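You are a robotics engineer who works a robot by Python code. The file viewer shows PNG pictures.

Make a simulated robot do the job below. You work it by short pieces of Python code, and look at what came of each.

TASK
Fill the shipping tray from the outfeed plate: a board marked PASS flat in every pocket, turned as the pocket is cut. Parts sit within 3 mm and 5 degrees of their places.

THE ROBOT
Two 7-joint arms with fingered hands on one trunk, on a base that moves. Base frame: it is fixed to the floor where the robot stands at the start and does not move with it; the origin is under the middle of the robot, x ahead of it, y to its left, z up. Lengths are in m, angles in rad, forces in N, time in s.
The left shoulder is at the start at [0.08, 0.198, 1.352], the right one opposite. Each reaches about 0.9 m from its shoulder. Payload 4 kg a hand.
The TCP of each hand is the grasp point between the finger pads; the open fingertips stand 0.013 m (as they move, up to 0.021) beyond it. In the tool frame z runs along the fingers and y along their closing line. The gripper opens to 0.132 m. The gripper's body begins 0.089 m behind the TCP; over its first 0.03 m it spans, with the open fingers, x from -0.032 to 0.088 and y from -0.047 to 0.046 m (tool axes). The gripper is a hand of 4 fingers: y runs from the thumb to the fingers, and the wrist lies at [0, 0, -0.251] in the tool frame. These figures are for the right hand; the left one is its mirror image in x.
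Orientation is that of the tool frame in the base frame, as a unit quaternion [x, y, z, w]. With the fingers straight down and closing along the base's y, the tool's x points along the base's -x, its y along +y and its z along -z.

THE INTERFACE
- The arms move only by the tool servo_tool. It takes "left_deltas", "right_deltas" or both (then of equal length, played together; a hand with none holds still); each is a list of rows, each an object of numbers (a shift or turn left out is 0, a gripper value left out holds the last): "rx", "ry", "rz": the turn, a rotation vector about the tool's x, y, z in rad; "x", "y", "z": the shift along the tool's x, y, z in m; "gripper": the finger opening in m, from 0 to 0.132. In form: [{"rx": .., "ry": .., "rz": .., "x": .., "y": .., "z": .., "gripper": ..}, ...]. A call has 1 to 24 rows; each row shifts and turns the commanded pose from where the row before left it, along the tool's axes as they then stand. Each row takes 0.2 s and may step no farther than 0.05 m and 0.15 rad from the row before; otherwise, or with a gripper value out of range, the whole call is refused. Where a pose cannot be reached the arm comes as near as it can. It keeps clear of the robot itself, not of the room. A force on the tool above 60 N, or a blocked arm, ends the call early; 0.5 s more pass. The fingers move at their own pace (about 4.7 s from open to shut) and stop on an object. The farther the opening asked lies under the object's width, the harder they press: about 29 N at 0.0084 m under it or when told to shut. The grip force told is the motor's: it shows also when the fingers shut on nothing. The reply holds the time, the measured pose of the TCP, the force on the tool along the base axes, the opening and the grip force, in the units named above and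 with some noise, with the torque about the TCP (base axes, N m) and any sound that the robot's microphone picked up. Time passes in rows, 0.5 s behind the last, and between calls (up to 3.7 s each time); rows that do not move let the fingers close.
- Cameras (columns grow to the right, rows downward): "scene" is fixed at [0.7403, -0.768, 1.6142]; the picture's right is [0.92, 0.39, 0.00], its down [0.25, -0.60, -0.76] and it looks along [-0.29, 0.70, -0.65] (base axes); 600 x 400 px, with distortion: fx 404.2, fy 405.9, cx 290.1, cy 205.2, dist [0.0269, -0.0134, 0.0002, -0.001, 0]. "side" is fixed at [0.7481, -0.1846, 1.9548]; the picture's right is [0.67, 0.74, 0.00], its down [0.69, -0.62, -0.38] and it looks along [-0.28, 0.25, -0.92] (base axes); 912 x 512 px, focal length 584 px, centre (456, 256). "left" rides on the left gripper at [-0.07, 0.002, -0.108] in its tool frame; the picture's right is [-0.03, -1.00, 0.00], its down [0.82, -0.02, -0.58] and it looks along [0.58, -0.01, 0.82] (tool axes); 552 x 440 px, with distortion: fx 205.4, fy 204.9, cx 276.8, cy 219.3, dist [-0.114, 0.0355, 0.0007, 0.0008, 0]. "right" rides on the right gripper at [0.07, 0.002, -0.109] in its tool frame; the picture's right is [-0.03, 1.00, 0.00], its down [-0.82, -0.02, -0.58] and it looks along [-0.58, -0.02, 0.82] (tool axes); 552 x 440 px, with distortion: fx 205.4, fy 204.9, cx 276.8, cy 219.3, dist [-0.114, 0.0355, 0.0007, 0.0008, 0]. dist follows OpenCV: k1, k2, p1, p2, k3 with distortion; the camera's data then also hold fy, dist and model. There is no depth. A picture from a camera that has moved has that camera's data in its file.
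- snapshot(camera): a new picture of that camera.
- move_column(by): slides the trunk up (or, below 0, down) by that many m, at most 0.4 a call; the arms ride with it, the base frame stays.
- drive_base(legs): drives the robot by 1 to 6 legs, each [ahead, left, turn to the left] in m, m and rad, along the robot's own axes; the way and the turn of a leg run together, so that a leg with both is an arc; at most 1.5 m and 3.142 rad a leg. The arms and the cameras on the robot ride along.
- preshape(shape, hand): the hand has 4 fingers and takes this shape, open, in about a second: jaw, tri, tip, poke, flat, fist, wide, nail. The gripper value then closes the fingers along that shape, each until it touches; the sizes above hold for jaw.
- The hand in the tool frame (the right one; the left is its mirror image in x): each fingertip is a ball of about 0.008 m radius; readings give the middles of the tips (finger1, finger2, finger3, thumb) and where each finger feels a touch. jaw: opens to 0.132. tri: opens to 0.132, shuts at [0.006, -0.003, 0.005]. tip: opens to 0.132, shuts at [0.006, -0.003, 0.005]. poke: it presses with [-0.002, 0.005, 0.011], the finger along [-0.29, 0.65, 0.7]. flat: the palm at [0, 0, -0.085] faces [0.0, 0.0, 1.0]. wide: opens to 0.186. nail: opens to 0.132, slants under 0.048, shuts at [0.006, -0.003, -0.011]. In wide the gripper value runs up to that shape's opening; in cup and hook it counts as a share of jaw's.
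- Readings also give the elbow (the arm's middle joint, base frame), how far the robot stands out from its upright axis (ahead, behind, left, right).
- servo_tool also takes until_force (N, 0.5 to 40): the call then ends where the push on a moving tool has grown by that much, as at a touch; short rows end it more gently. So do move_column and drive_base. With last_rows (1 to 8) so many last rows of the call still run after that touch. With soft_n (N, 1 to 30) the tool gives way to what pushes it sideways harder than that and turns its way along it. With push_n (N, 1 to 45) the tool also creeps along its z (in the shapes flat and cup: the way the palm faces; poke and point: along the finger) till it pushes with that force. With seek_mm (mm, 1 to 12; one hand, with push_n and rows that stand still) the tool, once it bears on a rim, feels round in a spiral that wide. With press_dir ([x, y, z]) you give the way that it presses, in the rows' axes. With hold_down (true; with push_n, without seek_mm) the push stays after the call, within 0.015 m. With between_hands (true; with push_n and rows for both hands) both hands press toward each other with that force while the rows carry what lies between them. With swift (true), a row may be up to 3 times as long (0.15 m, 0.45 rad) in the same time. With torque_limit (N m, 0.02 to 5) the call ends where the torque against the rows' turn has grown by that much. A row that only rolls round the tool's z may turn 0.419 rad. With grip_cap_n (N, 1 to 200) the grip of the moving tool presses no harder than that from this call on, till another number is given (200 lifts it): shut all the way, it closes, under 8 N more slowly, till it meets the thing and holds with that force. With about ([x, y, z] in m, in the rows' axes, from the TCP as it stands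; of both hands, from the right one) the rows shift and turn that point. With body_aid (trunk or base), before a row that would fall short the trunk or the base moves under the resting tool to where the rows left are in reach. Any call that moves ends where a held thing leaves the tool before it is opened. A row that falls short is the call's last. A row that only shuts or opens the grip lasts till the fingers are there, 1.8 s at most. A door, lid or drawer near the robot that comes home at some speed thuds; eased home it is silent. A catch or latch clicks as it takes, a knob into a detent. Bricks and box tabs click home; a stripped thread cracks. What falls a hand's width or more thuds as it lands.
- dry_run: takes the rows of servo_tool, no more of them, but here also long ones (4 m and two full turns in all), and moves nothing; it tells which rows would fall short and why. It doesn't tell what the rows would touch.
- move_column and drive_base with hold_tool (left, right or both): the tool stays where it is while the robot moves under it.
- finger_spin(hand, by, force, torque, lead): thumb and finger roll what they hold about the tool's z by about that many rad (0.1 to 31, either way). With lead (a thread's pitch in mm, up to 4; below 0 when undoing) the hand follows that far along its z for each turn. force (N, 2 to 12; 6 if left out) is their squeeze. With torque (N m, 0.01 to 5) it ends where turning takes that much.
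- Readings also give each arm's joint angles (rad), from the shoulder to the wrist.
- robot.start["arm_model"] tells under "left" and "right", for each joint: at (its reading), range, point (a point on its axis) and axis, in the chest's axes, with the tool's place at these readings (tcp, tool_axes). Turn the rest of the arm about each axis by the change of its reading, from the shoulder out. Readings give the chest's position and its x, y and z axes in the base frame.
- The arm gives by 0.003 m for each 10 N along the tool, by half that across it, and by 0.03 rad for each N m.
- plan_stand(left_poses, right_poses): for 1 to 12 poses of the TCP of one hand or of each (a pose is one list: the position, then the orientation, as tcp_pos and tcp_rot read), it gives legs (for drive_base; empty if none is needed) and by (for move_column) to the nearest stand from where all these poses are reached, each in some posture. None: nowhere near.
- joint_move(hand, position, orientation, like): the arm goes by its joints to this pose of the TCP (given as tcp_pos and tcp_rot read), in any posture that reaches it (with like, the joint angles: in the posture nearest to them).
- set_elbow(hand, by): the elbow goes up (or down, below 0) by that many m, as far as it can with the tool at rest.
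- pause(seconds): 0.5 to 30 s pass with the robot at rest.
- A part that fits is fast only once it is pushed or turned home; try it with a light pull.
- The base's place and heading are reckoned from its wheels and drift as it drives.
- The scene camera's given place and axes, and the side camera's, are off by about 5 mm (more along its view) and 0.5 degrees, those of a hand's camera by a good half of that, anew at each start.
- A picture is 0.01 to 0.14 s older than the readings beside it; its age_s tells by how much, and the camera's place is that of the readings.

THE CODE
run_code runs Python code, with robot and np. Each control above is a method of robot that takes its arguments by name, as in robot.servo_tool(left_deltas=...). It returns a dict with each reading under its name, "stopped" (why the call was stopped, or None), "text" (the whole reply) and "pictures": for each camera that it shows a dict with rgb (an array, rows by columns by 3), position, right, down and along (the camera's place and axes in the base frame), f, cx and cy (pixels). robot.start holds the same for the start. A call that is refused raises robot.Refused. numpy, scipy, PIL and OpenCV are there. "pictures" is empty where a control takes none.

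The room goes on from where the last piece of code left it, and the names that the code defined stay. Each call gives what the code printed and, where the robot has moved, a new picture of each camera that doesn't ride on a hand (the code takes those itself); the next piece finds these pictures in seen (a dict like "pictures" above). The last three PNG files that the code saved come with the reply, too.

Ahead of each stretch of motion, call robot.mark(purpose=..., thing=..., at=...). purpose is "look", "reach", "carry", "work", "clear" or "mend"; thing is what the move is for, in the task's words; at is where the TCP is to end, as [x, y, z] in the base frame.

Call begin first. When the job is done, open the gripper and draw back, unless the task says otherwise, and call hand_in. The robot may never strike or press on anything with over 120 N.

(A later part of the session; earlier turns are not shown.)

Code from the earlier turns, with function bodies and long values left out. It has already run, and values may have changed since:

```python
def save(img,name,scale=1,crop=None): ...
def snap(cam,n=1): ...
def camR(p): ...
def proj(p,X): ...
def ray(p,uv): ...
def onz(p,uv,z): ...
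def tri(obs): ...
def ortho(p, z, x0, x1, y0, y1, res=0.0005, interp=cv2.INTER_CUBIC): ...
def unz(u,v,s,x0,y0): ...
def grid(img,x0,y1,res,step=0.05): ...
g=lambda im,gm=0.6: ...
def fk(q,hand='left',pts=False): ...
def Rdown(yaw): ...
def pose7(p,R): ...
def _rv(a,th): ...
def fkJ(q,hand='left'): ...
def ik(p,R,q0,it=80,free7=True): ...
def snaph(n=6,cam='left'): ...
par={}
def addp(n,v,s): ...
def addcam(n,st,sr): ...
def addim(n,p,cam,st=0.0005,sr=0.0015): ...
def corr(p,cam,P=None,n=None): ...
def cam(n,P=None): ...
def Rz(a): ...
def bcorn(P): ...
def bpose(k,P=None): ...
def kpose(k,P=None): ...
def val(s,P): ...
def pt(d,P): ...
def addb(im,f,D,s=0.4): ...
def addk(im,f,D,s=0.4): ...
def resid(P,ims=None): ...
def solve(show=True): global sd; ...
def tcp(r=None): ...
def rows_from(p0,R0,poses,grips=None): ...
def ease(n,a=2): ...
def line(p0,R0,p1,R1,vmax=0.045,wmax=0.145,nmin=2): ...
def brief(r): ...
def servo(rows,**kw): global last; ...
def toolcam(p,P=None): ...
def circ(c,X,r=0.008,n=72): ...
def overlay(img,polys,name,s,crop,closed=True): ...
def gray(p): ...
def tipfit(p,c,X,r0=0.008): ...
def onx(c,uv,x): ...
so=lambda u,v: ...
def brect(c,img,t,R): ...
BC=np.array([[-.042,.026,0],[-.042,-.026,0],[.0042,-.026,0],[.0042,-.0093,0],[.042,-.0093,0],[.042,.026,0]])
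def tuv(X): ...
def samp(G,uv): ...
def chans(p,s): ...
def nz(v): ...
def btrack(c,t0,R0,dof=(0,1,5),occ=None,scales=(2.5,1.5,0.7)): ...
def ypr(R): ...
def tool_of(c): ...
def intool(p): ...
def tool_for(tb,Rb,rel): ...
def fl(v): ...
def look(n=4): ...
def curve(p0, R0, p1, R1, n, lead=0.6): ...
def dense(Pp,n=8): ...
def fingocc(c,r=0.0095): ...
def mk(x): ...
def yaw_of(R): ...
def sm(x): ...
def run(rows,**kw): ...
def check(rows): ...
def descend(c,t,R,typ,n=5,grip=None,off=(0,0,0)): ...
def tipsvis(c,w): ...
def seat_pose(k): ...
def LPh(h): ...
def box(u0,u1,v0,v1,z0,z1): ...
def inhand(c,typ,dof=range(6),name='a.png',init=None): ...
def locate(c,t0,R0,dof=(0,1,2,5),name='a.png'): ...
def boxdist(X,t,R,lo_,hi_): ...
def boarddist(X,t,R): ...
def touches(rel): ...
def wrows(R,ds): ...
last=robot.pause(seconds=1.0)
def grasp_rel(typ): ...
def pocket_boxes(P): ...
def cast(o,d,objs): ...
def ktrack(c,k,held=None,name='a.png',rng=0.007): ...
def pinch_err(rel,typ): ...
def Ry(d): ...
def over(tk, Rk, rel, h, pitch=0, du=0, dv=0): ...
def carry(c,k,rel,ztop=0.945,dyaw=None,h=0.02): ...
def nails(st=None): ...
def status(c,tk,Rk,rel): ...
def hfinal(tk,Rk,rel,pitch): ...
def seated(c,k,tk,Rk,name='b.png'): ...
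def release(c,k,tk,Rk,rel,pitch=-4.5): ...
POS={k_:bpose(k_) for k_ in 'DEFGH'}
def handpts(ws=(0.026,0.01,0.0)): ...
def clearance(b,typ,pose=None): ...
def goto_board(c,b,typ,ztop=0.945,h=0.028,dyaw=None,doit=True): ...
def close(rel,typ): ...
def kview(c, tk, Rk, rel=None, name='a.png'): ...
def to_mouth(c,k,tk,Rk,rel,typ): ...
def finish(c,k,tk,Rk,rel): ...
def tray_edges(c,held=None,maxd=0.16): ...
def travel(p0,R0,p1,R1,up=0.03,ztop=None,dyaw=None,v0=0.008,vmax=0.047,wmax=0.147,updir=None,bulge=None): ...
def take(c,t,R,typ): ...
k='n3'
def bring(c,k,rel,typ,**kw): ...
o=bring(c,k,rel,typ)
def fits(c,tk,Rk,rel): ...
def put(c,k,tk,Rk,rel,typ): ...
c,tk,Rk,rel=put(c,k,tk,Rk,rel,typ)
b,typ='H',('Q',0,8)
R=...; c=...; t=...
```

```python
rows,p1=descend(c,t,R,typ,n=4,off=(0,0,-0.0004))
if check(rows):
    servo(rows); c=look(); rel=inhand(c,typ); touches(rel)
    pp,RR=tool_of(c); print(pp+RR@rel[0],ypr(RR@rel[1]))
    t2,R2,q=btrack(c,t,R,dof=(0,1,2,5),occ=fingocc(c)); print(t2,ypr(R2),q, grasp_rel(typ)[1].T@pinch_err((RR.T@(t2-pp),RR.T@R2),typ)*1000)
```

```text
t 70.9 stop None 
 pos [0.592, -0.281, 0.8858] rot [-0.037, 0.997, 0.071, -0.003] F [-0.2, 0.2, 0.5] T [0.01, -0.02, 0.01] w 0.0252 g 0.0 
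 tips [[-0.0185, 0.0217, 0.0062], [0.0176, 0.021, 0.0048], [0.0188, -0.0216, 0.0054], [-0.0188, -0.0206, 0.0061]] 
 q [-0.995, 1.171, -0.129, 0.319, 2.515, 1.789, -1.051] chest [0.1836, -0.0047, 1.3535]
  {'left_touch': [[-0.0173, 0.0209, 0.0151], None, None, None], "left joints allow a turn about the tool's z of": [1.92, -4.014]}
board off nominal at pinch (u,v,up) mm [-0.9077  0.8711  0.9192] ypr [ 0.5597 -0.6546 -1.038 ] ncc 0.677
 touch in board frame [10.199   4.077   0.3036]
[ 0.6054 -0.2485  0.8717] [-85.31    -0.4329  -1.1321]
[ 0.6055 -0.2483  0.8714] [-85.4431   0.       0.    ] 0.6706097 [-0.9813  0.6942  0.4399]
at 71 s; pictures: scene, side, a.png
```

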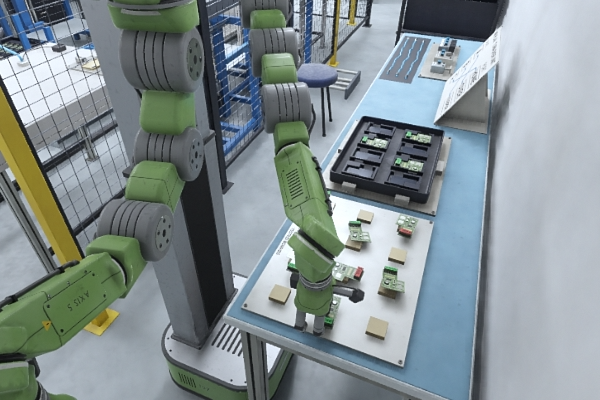

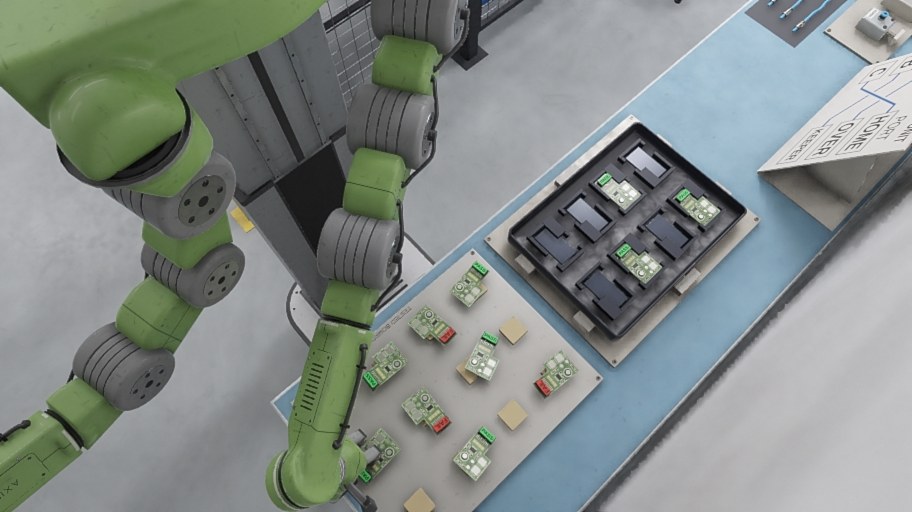

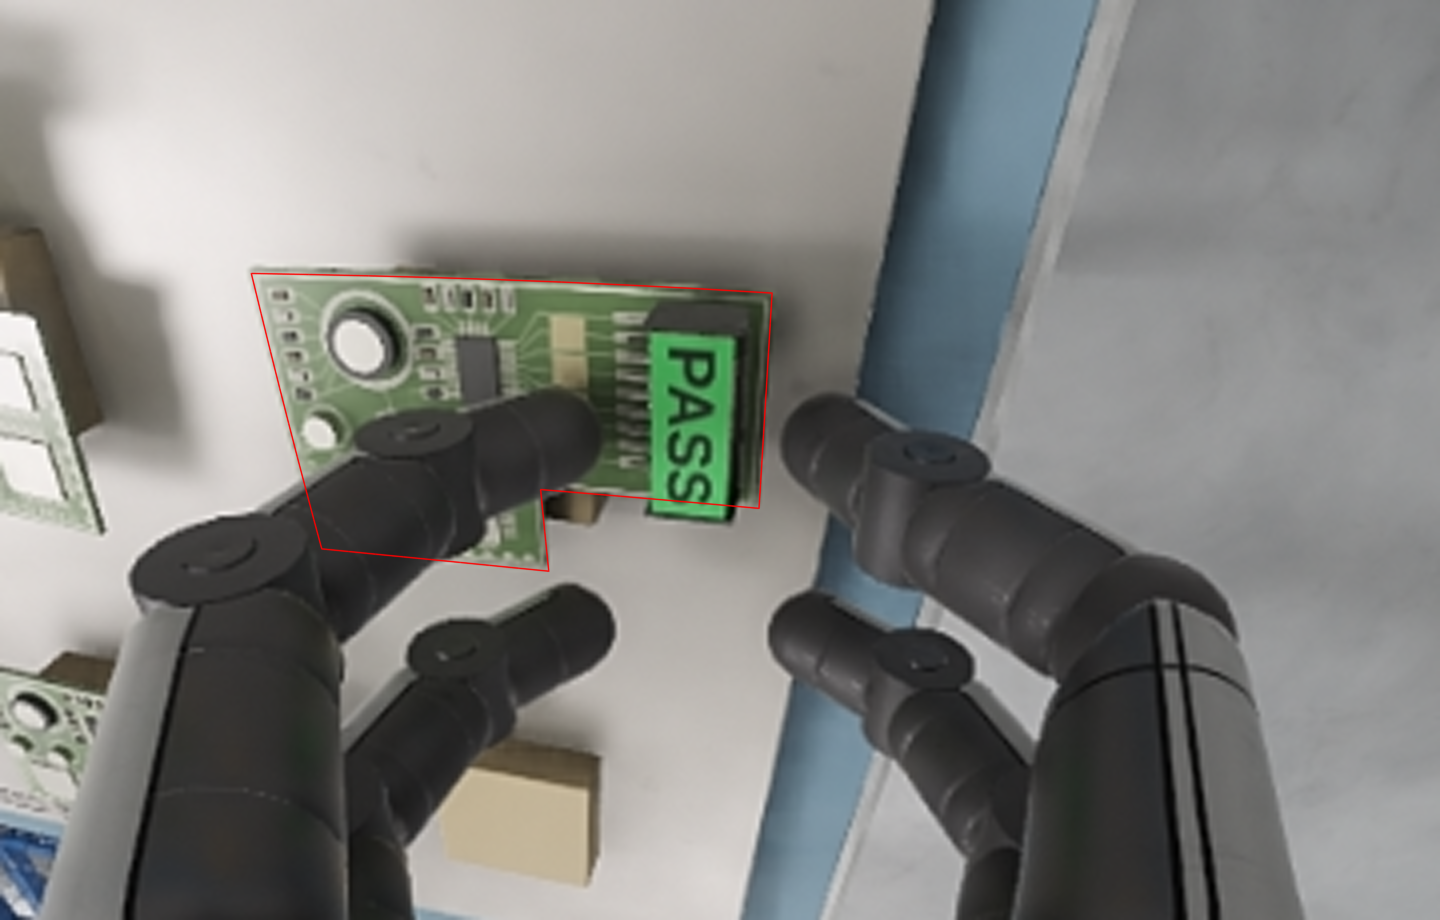

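```python
c=look(); rel=inhand(c,typ)
c,rel,ok=close(rel,typ)
```

```text
board off nominal at pinch (u,v,up) mm [-0.9063  0.8733  0.9255] ypr [ 0.558  -0.6572 -1.0527] ncc 0.677
t 72.8 stop None 
 pos [0.5909, -0.2807, 0.8874] rot [-0.037, 0.997, 0.072, -0.003] F [0.5, -0.3, 1.7] T [-0.01, -0.01, 0.0] w 0.0087 g 4.1 
 tips [[-0.0177, 0.0134, 0.0045], [0.0192, 0.0076, 0.0028], [0.0185, -0.0085, 0.0032], [-0.0182, -0.011, 0.0066]] 
 q [-0.995, 1.155, -0.108, 0.319, 2.51, 1.801, -1.056] chest [0.1834, -0.0047, 1.3535]
  {'left_mean force': [-0.21, -0.42, 1.33], 'left_touch': [[-0.0189, 0.0087, 0.0068], None, None, [-0.0182, -0.0048, 0.0058]], 'right_mean force': [0.06, -0.25, 0.03], "left joints allow a turn about the tool's z of": [1.92, -4.014]}
board off nominal at pinch (u,v,up) mm [-1.5685  1.4533 -0.6761] ypr [0.4187 2.7774 0.4716] ncc 0.735
 touch in board frame [24.2008  4.7981  7.8562]
 touch in board frame [37.7303  3.9975  7.6295]
grip ok True
at 73 s; pictures: scene, side, a.png, b.png
```

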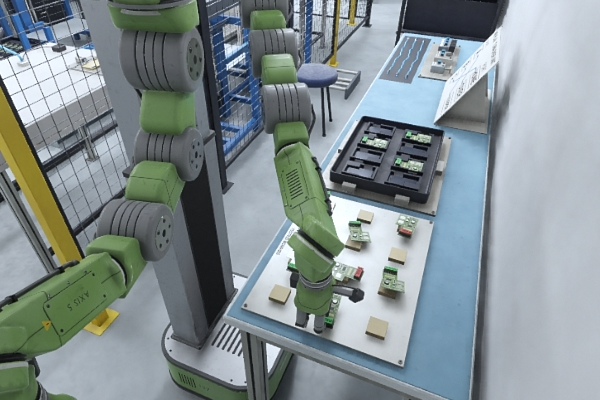

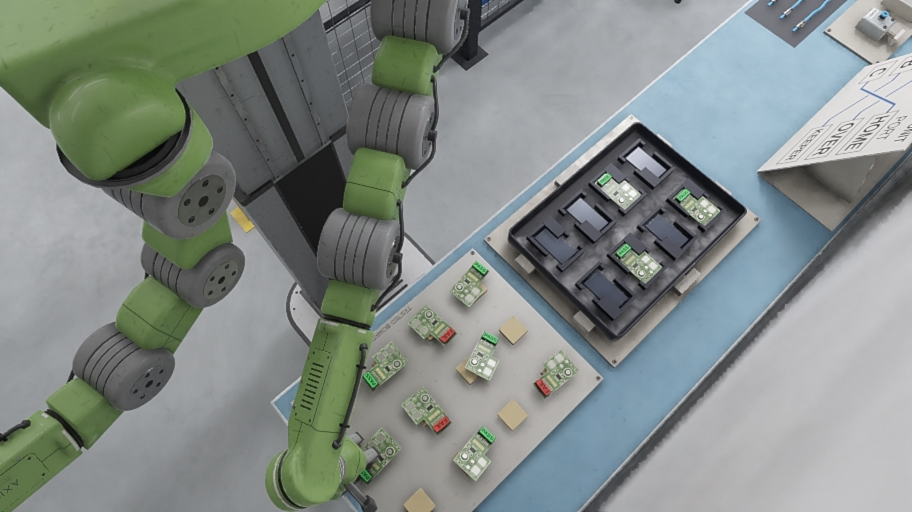

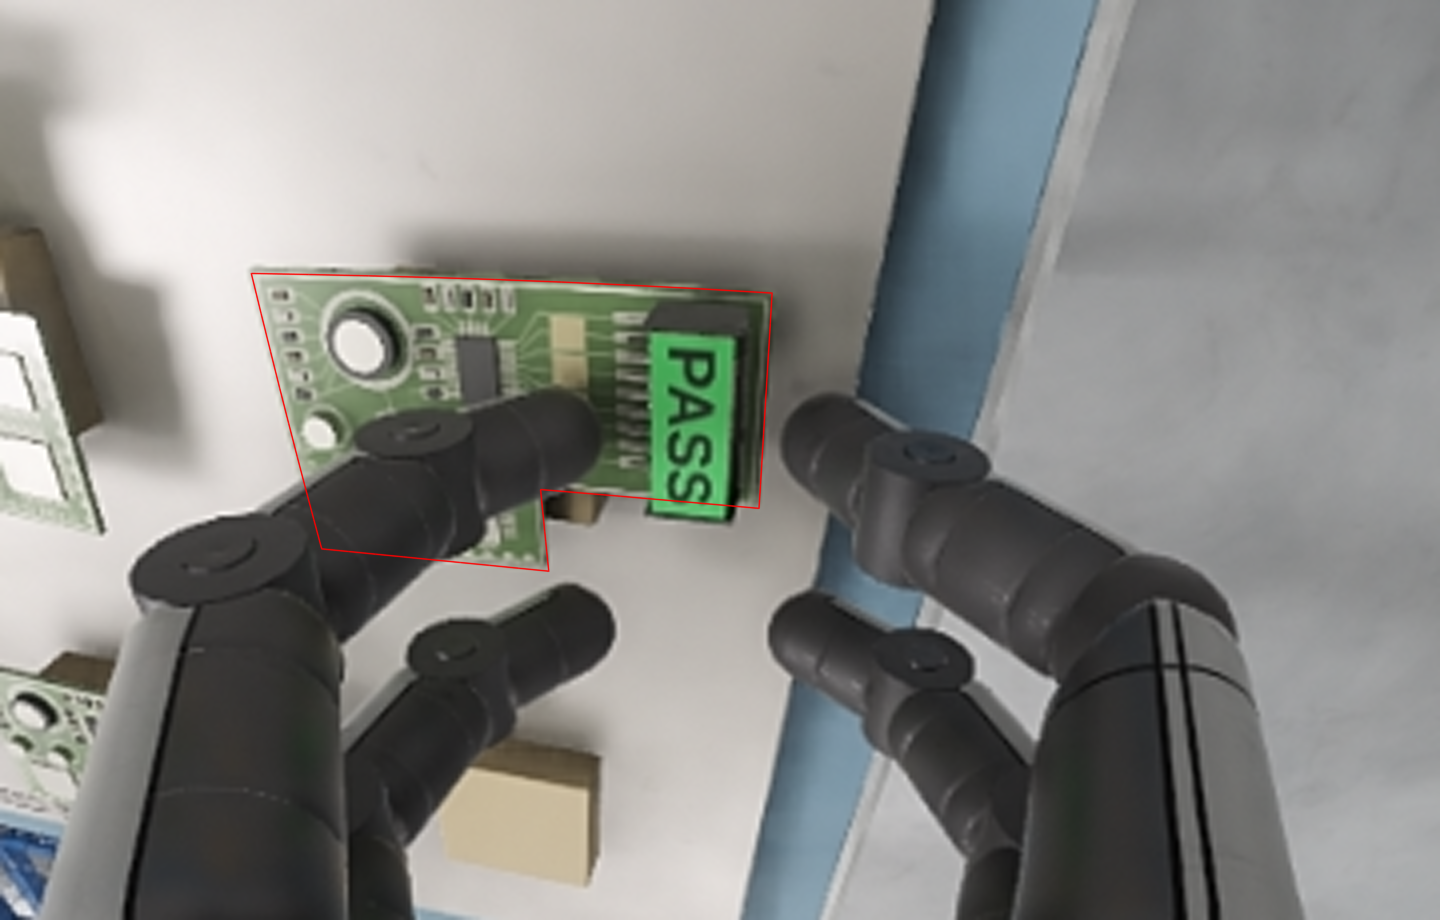

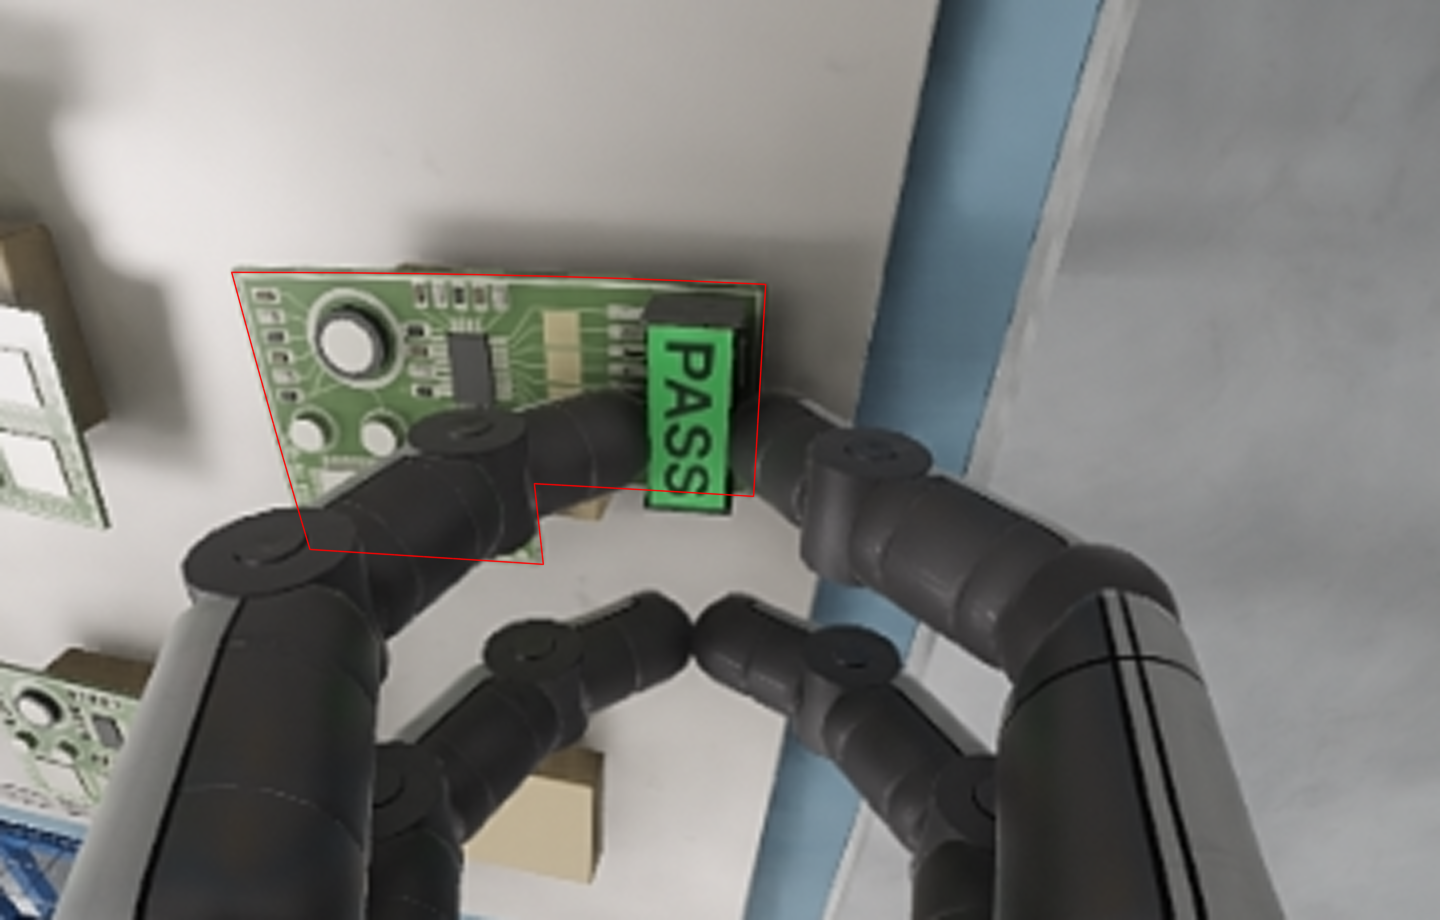

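```python
k='f1'; BULGE=0
o=bring(c,k,rel,typ)
if o: c,tk,Rk,rel=o; del POS[b]
```

```text
16 rows
rim clearance 0.010071065396639711
t 77.1 stop None 
 pos [0.704, 0.2668, 0.9165] rot [-0.704, 0.709, 0.027, -0.037] F [-0.6, -0.7, 0.5] T [-0.02, 0.0, -0.03] w 0.008 g 4.3 
 tips [[-0.0179, 0.0149, 0.006], [0.0192, 0.0076, 0.0028], [0.0185, -0.0085, 0.0032], [-0.0184, -0.0105, 0.0049]] 
 q [0.159, 0.026, 0.972, 0.829, 2.178, 2.475, -1.129] chest [0.1837, -0.0011, 1.3546]
  {'left_touch': [[-0.0175, 0.0086, 0.0053], None, None, [-0.0183, -0.0068, 0.0062]], "left joints allow a turn about the tool's z of": [2.094, -4.363]}
board off nominal at pinch (u,v,up) mm [-2.4904  1.4376 -0.8006] ypr [ 0.3406  0.7765 -0.3241] ncc 0.897
 touch in board frame [25.3973  3.3893  9.7059]
 touch in board frame [40.5664  4.1154  6.8808]
pocket f1 shift mm [ 0.708  -0.461   1.3703] turn deg [-0.0066  0.0304 -0.1629] n 151 / 173 res px 0.16
corner offsets from place (u,v) and height over wall top, mm
 [[-1.7 -1.8 -1.8 -1.8 -1.8 -1.8]
 [ 1.9  1.9  1.9  1.9  1.9  1.9]
 [12.2 13.3 14.9 14.6 15.9 15.2]] 
 nails z [15.4 15.6 18.5 18.7 16.4 16.5 13.9 14.1]
at 77 s; pictures: scene, side, a.png, b.png
```

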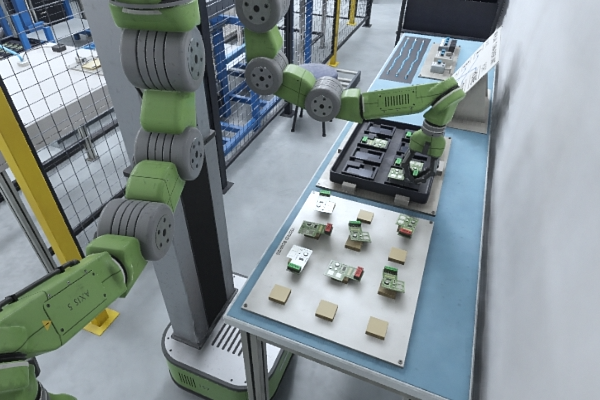

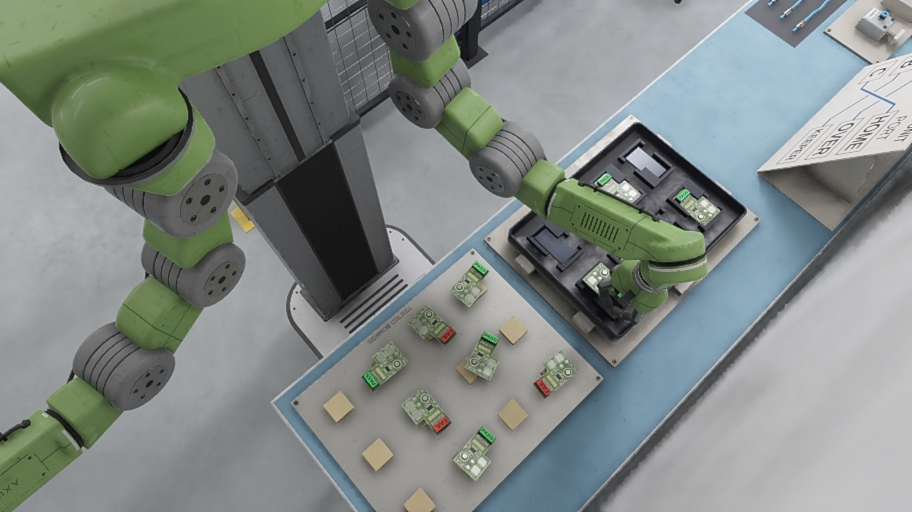

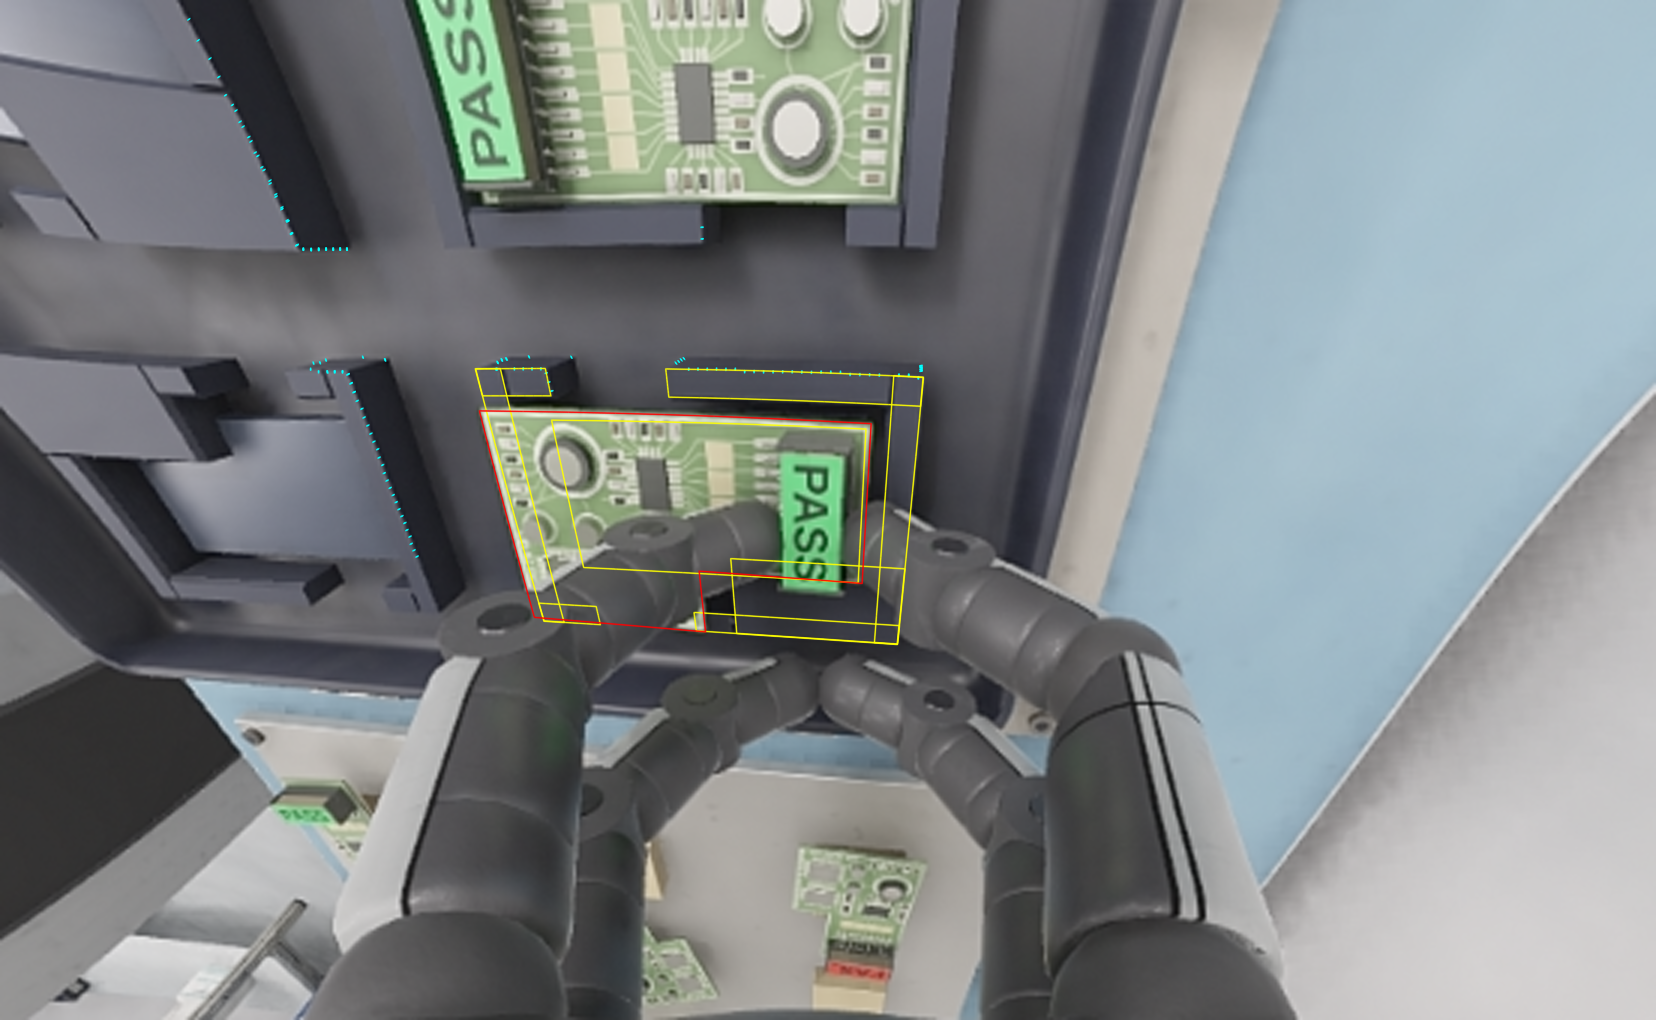

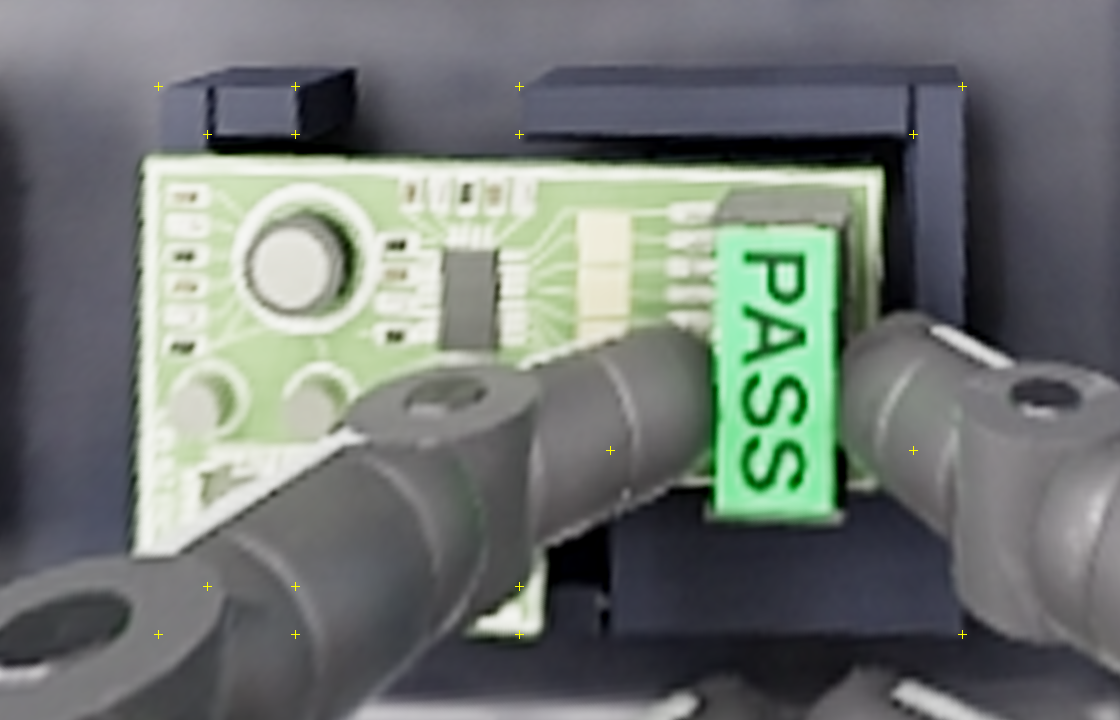

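```python
c,tk,Rk,rel=put(c,k,tk,Rk,rel,typ)
```

```text
t 78.4 stop None 
 pos [0.7051, 0.2652, 0.9063] rot [-0.705, 0.708, 0.027, -0.025] F [-0.2, 0.0, 0.3] T [0.01, -0.05, 0.02] w 0.008 g 3.8 
 tips [[-0.0179, 0.0149, 0.006], [0.0192, 0.0076, 0.0028], [0.0185, -0.0085, 0.0032], [-0.0183, -0.0119, 0.0051]] 
 q [0.148, 0.023, 0.929, 0.866, 2.206, 2.417, -1.08] chest [0.1837, -0.001, 1.3546]
  {'left_touch': [[-0.0181, 0.0082, 0.0052], None, None, [-0.0171, -0.0057, 0.0059]], "left joints allow a turn about the tool's z of": [2.094, -4.363]}
board off nominal at pinch (u,v,up) mm [-2.2467  1.5438 -0.4951] ypr [ 0.3974  0.9785 -0.3845] ncc 0.9
pocket f1 shift mm [-0.1866  0.0934  0.913 ] turn deg [-0.0031  0.0185 -0.0581] n 165 / 178 res px 0.16
corner offsets from place (u,v) and height over wall top, mm
 [[0.1 0.1 0.1 0.1 0.  0. ]
 [1.3 1.3 1.4 1.4 1.4 1.4]
 [1.2 1.5 3.7 3.6 5.4 5.2]] 
 nails z [4.5 4.5 7.1 7.1 5.3 5.3 3.2 3.2]
t 80.3 stop None 
 pos [0.706, 0.2629, 0.9027] rot [-0.705, 0.708, 0.028, -0.019] F [-0.7, -0.3, 3.7] T [-0.07, -0.06, -0.02] w 0.026 g 0.0 
 tips [[-0.0176, 0.0219, 0.0058], [0.0179, 0.02, 0.0046], [0.0181, -0.0189, 0.0036], [-0.0178, -0.0214, 0.0053]] 
 q [0.14, 0.019, 0.918, 0.876, 2.208, 2.402, -1.063] chest [0.1838, -0.0017, 1.3546]
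  {'left_touch': [None, None, [0.0168, -0.0173, 0.0131], None], "left joints allow a turn about the tool's z of": [2.094, -4.363]}
pocket f1 shift mm [0.7911 0.0948 1.7325] turn deg [-0.0353  0.0435  0.0062] n 145 / 156 res px 0.17
seated f1 off (u,v,up) mm [-0.7362 -0.3555 -1.3827] ypr [ 0.3254 -0.2001 -0.406 ] ncc 0.84
at 80 s; pictures: scene, side, a.png, b.png
```

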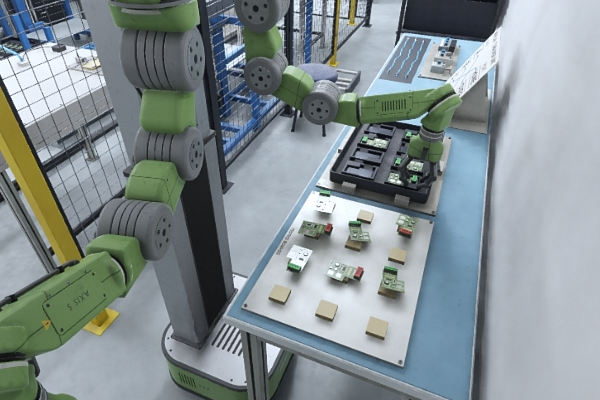

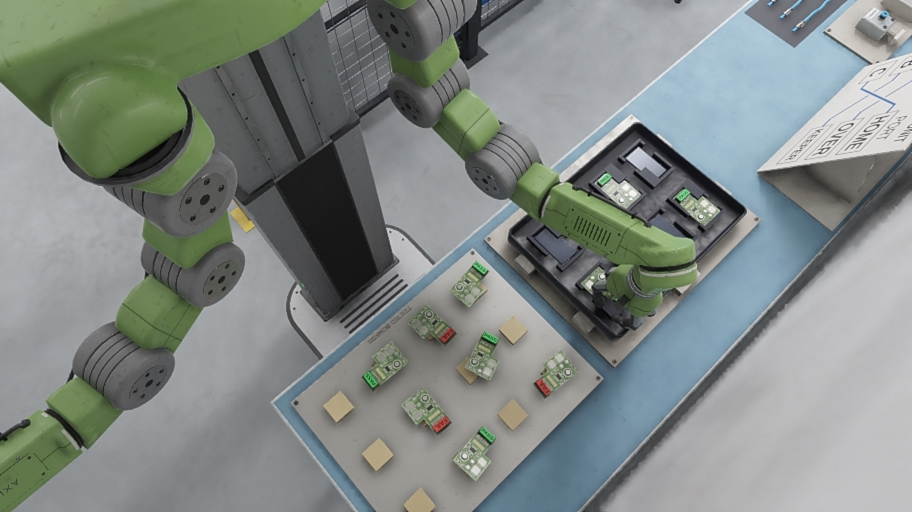

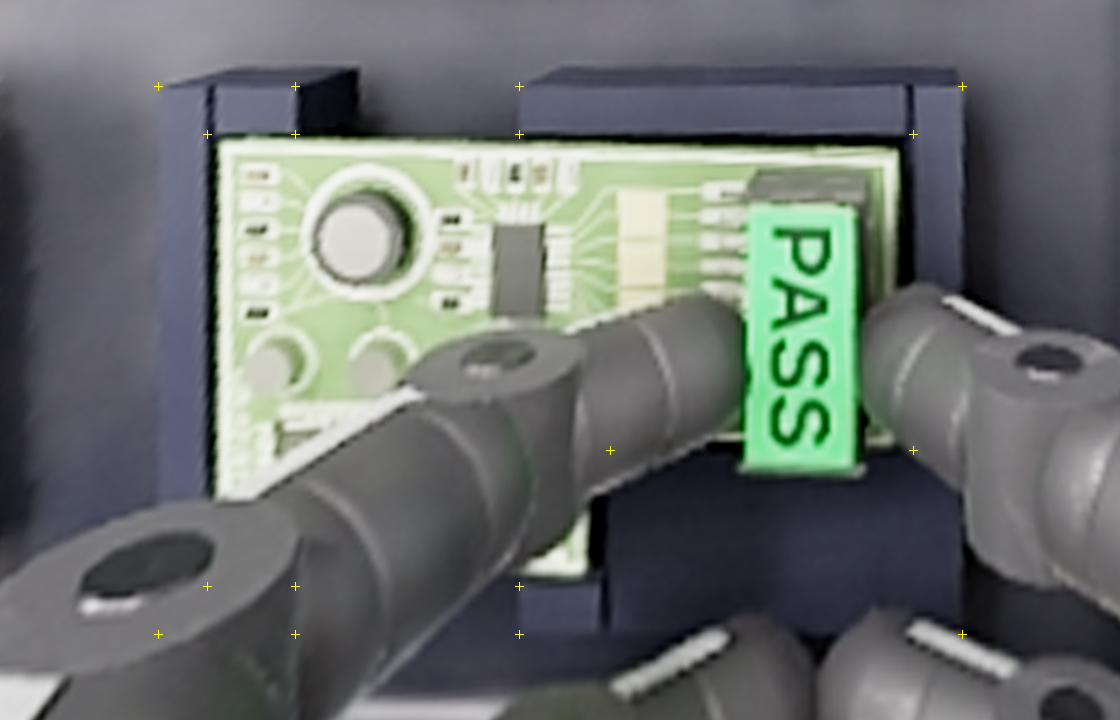

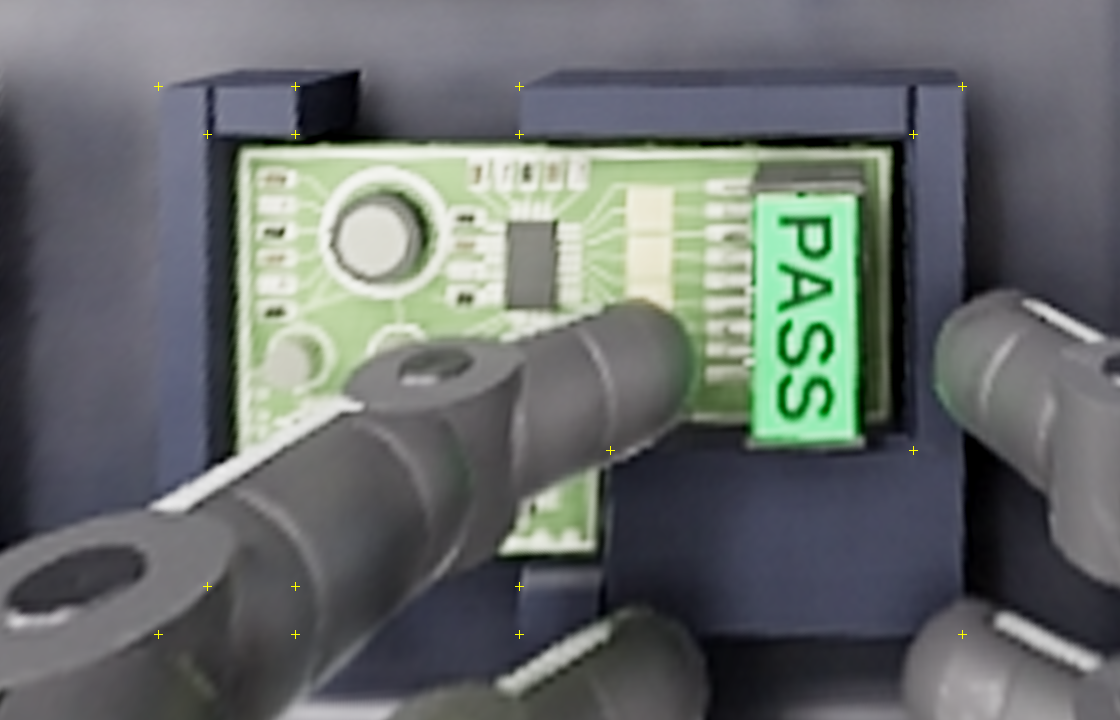

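```python
def hfinal(tk,Rk,rel,pitch):
    p,R=over(tk,Rk,rel,0,pitch)
    opn={'left_fingertips':[[sx*0.018,sy*0.018,0.005] for sx in(-1,1) for sy in(-1,1)]}
    N=(np.vstack([nails(),nails(opn)])@R.T+p-tk)@Rk-[0,0,par['zt']-par['zs']-0.0016]
    N=N[(N[:,0]>0.04)&(np.abs(N[:,1])<0.036)|((N[:,1]<-0.009)&(N[:,1]>-0.036))]
    return -N[:,2].min()+0.0004
b,typ='E',('Q',1,8); BULGE=0
if goto_board(c,b,typ):
    c=look(); t,R,q=locate(c,*POS[b])
```

```text
clear {} plate 0.0121
15 rows
t 83.8 stop None 
 pos [0.477, -0.1688, 0.9109] rot [0.011, 0.997, 0.072, -0.008] F [-0.4, -0.3, 0.2] T [0.02, -0.02, -0.02] w 0.0264 g 0.1 
 tips [[-0.0176, 0.0219, 0.0058], [0.0175, 0.0216, 0.005], [0.018, -0.0222, 0.0051], [-0.0178, -0.0214, 0.0053]] 
 q [-1.066, -0.079, 1.108, 0.754, 2.122, 2.468, -1.503] chest [0.1829, -0.0038, 1.3557]
  {"left joints allow a turn about the tool's z of": [1.745, -4.712]}
board [ 0.4743  0.2844 -0.8826] [-91.5184   0.       0.    ] ncc 0.7696626
at 84 s; pictures: scene, side, a.png
```

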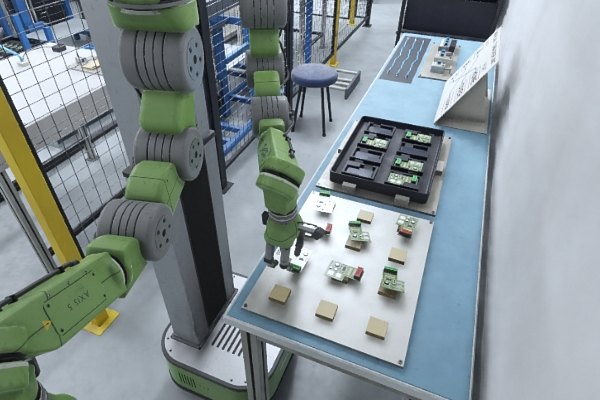

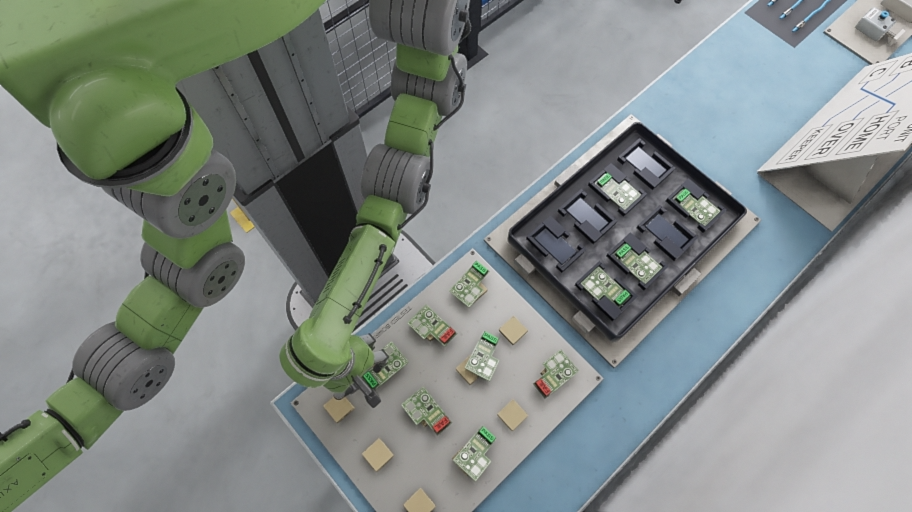

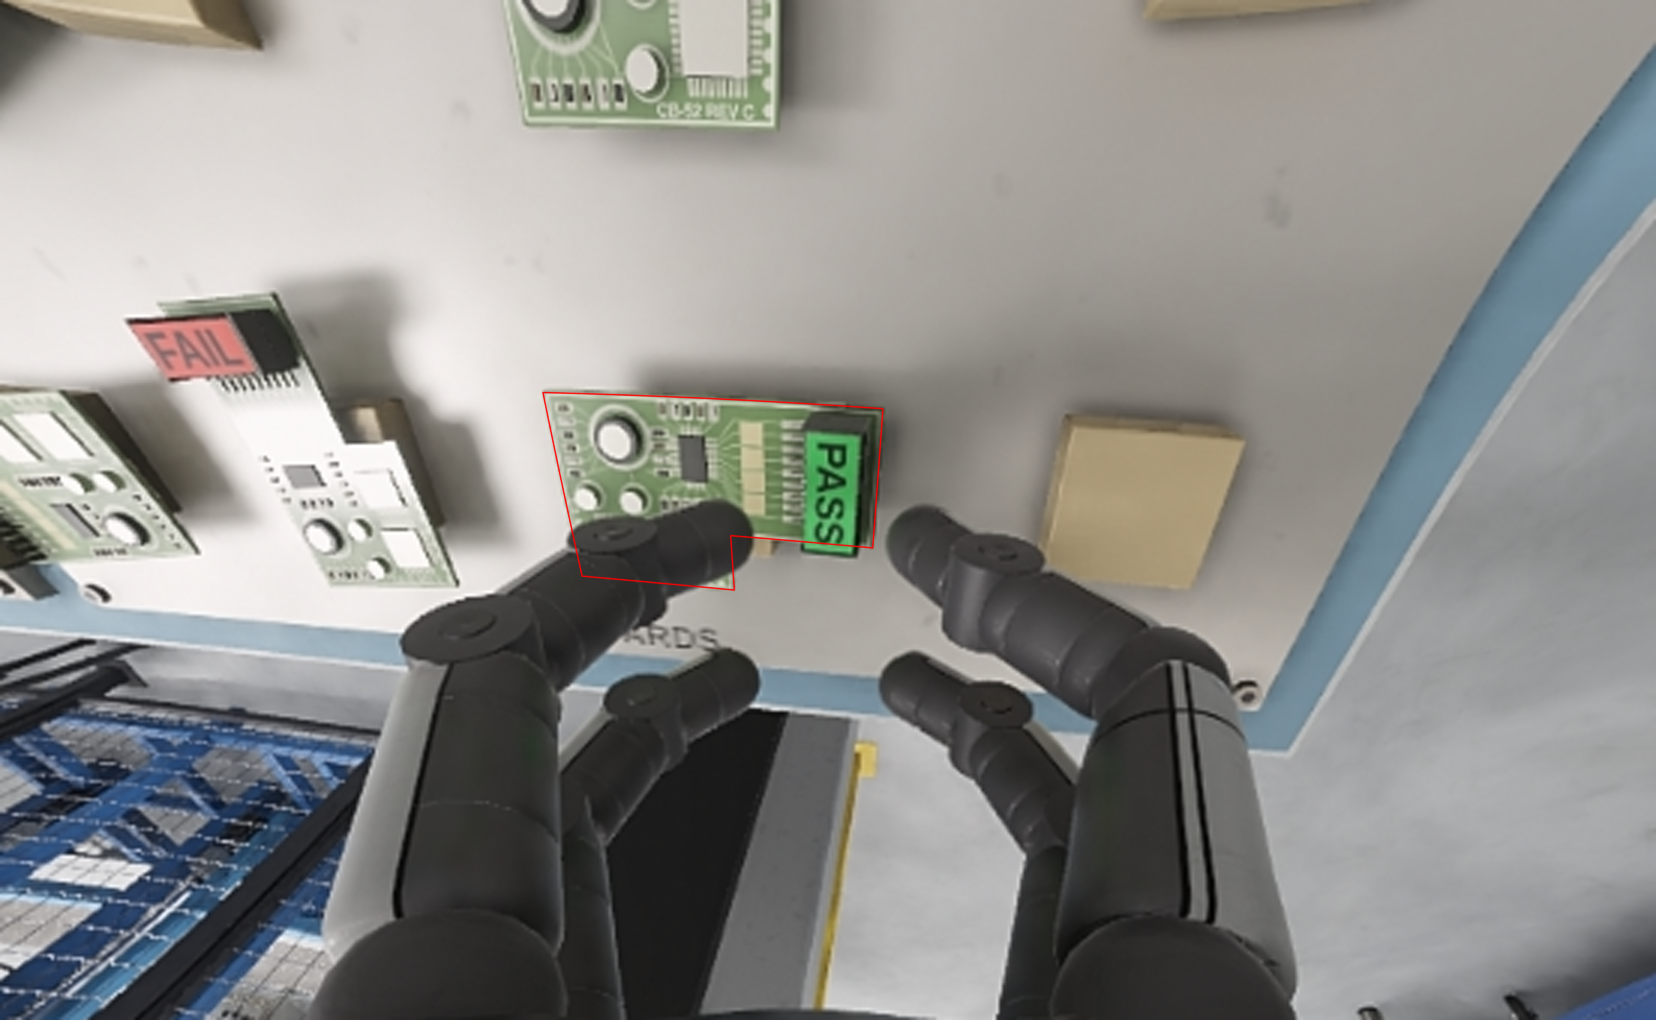

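```python
def take(c,t,R,typ):
    rows,p1=descend(c,t,R,typ,n=4,off=(0,0,0)); servo(rows)
    c=look(); rel=inhand(c,typ); touches(rel); e=pinch_err(rel,typ)
    if abs(e[1])>0.0035 or abs(e[2])>0.0025 or abs(e[0])>0.003 or last['left_wrist_force'][2]>2.5 or last['stopped']: print('not closing'); return c,rel,False
    return close(rel,typ)
c,rel,ok=take(c,t,R,typ)
```

```text
t 85.1 stop None 
 pos [0.477, -0.167, 0.8872] rot [0.012, 0.997, 0.07, -0.008] F [-0.4, -0.9, -0.4] T [0.0, 0.02, 0.01] w 0.0264 g 0.1 
 tips [[-0.0176, 0.0219, 0.0058], [0.0175, 0.0216, 0.005], [0.018, -0.0222, 0.0051], [-0.0178, -0.0214, 0.0053]] 
 q [-1.068, -0.07, 1.025, 0.792, 2.182, 2.389, -1.442] chest [0.183, -0.0036, 1.3557]
  {"left joints allow a turn about the tool's z of": [1.745, -4.712]}
board off nominal at pinch (u,v,up) mm [-0.5854  0.172  -0.0572] ypr [ 0.1986 -0.4417 -0.4418] ncc 0.624
t 86.5 stop None 
 pos [0.4769, -0.167, 0.8877] rot [0.012, 0.997, 0.07, -0.007] F [-0.5, -1.3, 1.4] T [0.03, -0.03, -0.03] w 0.0096 g 3.9 
 tips [[-0.0178, 0.0127, 0.0049], [0.0179, 0.0067, 0.0031], [0.0187, -0.0089, 0.0026], [-0.018, -0.0128, 0.0052]] 
 q [-1.068, -0.072, 1.026, 0.792, 2.18, 2.389, -1.443] chest [0.1828, -0.0036, 1.3557]
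  {'left_mean force': [0.03, -0.11, 1.05], 'left_touch': [[-0.0202, 0.0076, 0.008], None, None, [-0.0189, -0.0069, 0.0061]], 'right_mean force': [0.13, -0.32, -0.05], "left joints allow a turn about the tool's z of": [1.745, -4.712]}
board off nominal at pinch (u,v,up) mm [-0.4034  0.2945 -1.0539] ypr [-0.1755  1.6317  0.3976] ncc 0.701
 touch in board frame [23.9786  7.122   6.9808]
 touch in board frame [38.6061  5.9023  7.2915]
grip ok True
at 87 s; pictures: scene, side, a.png, b.png
```

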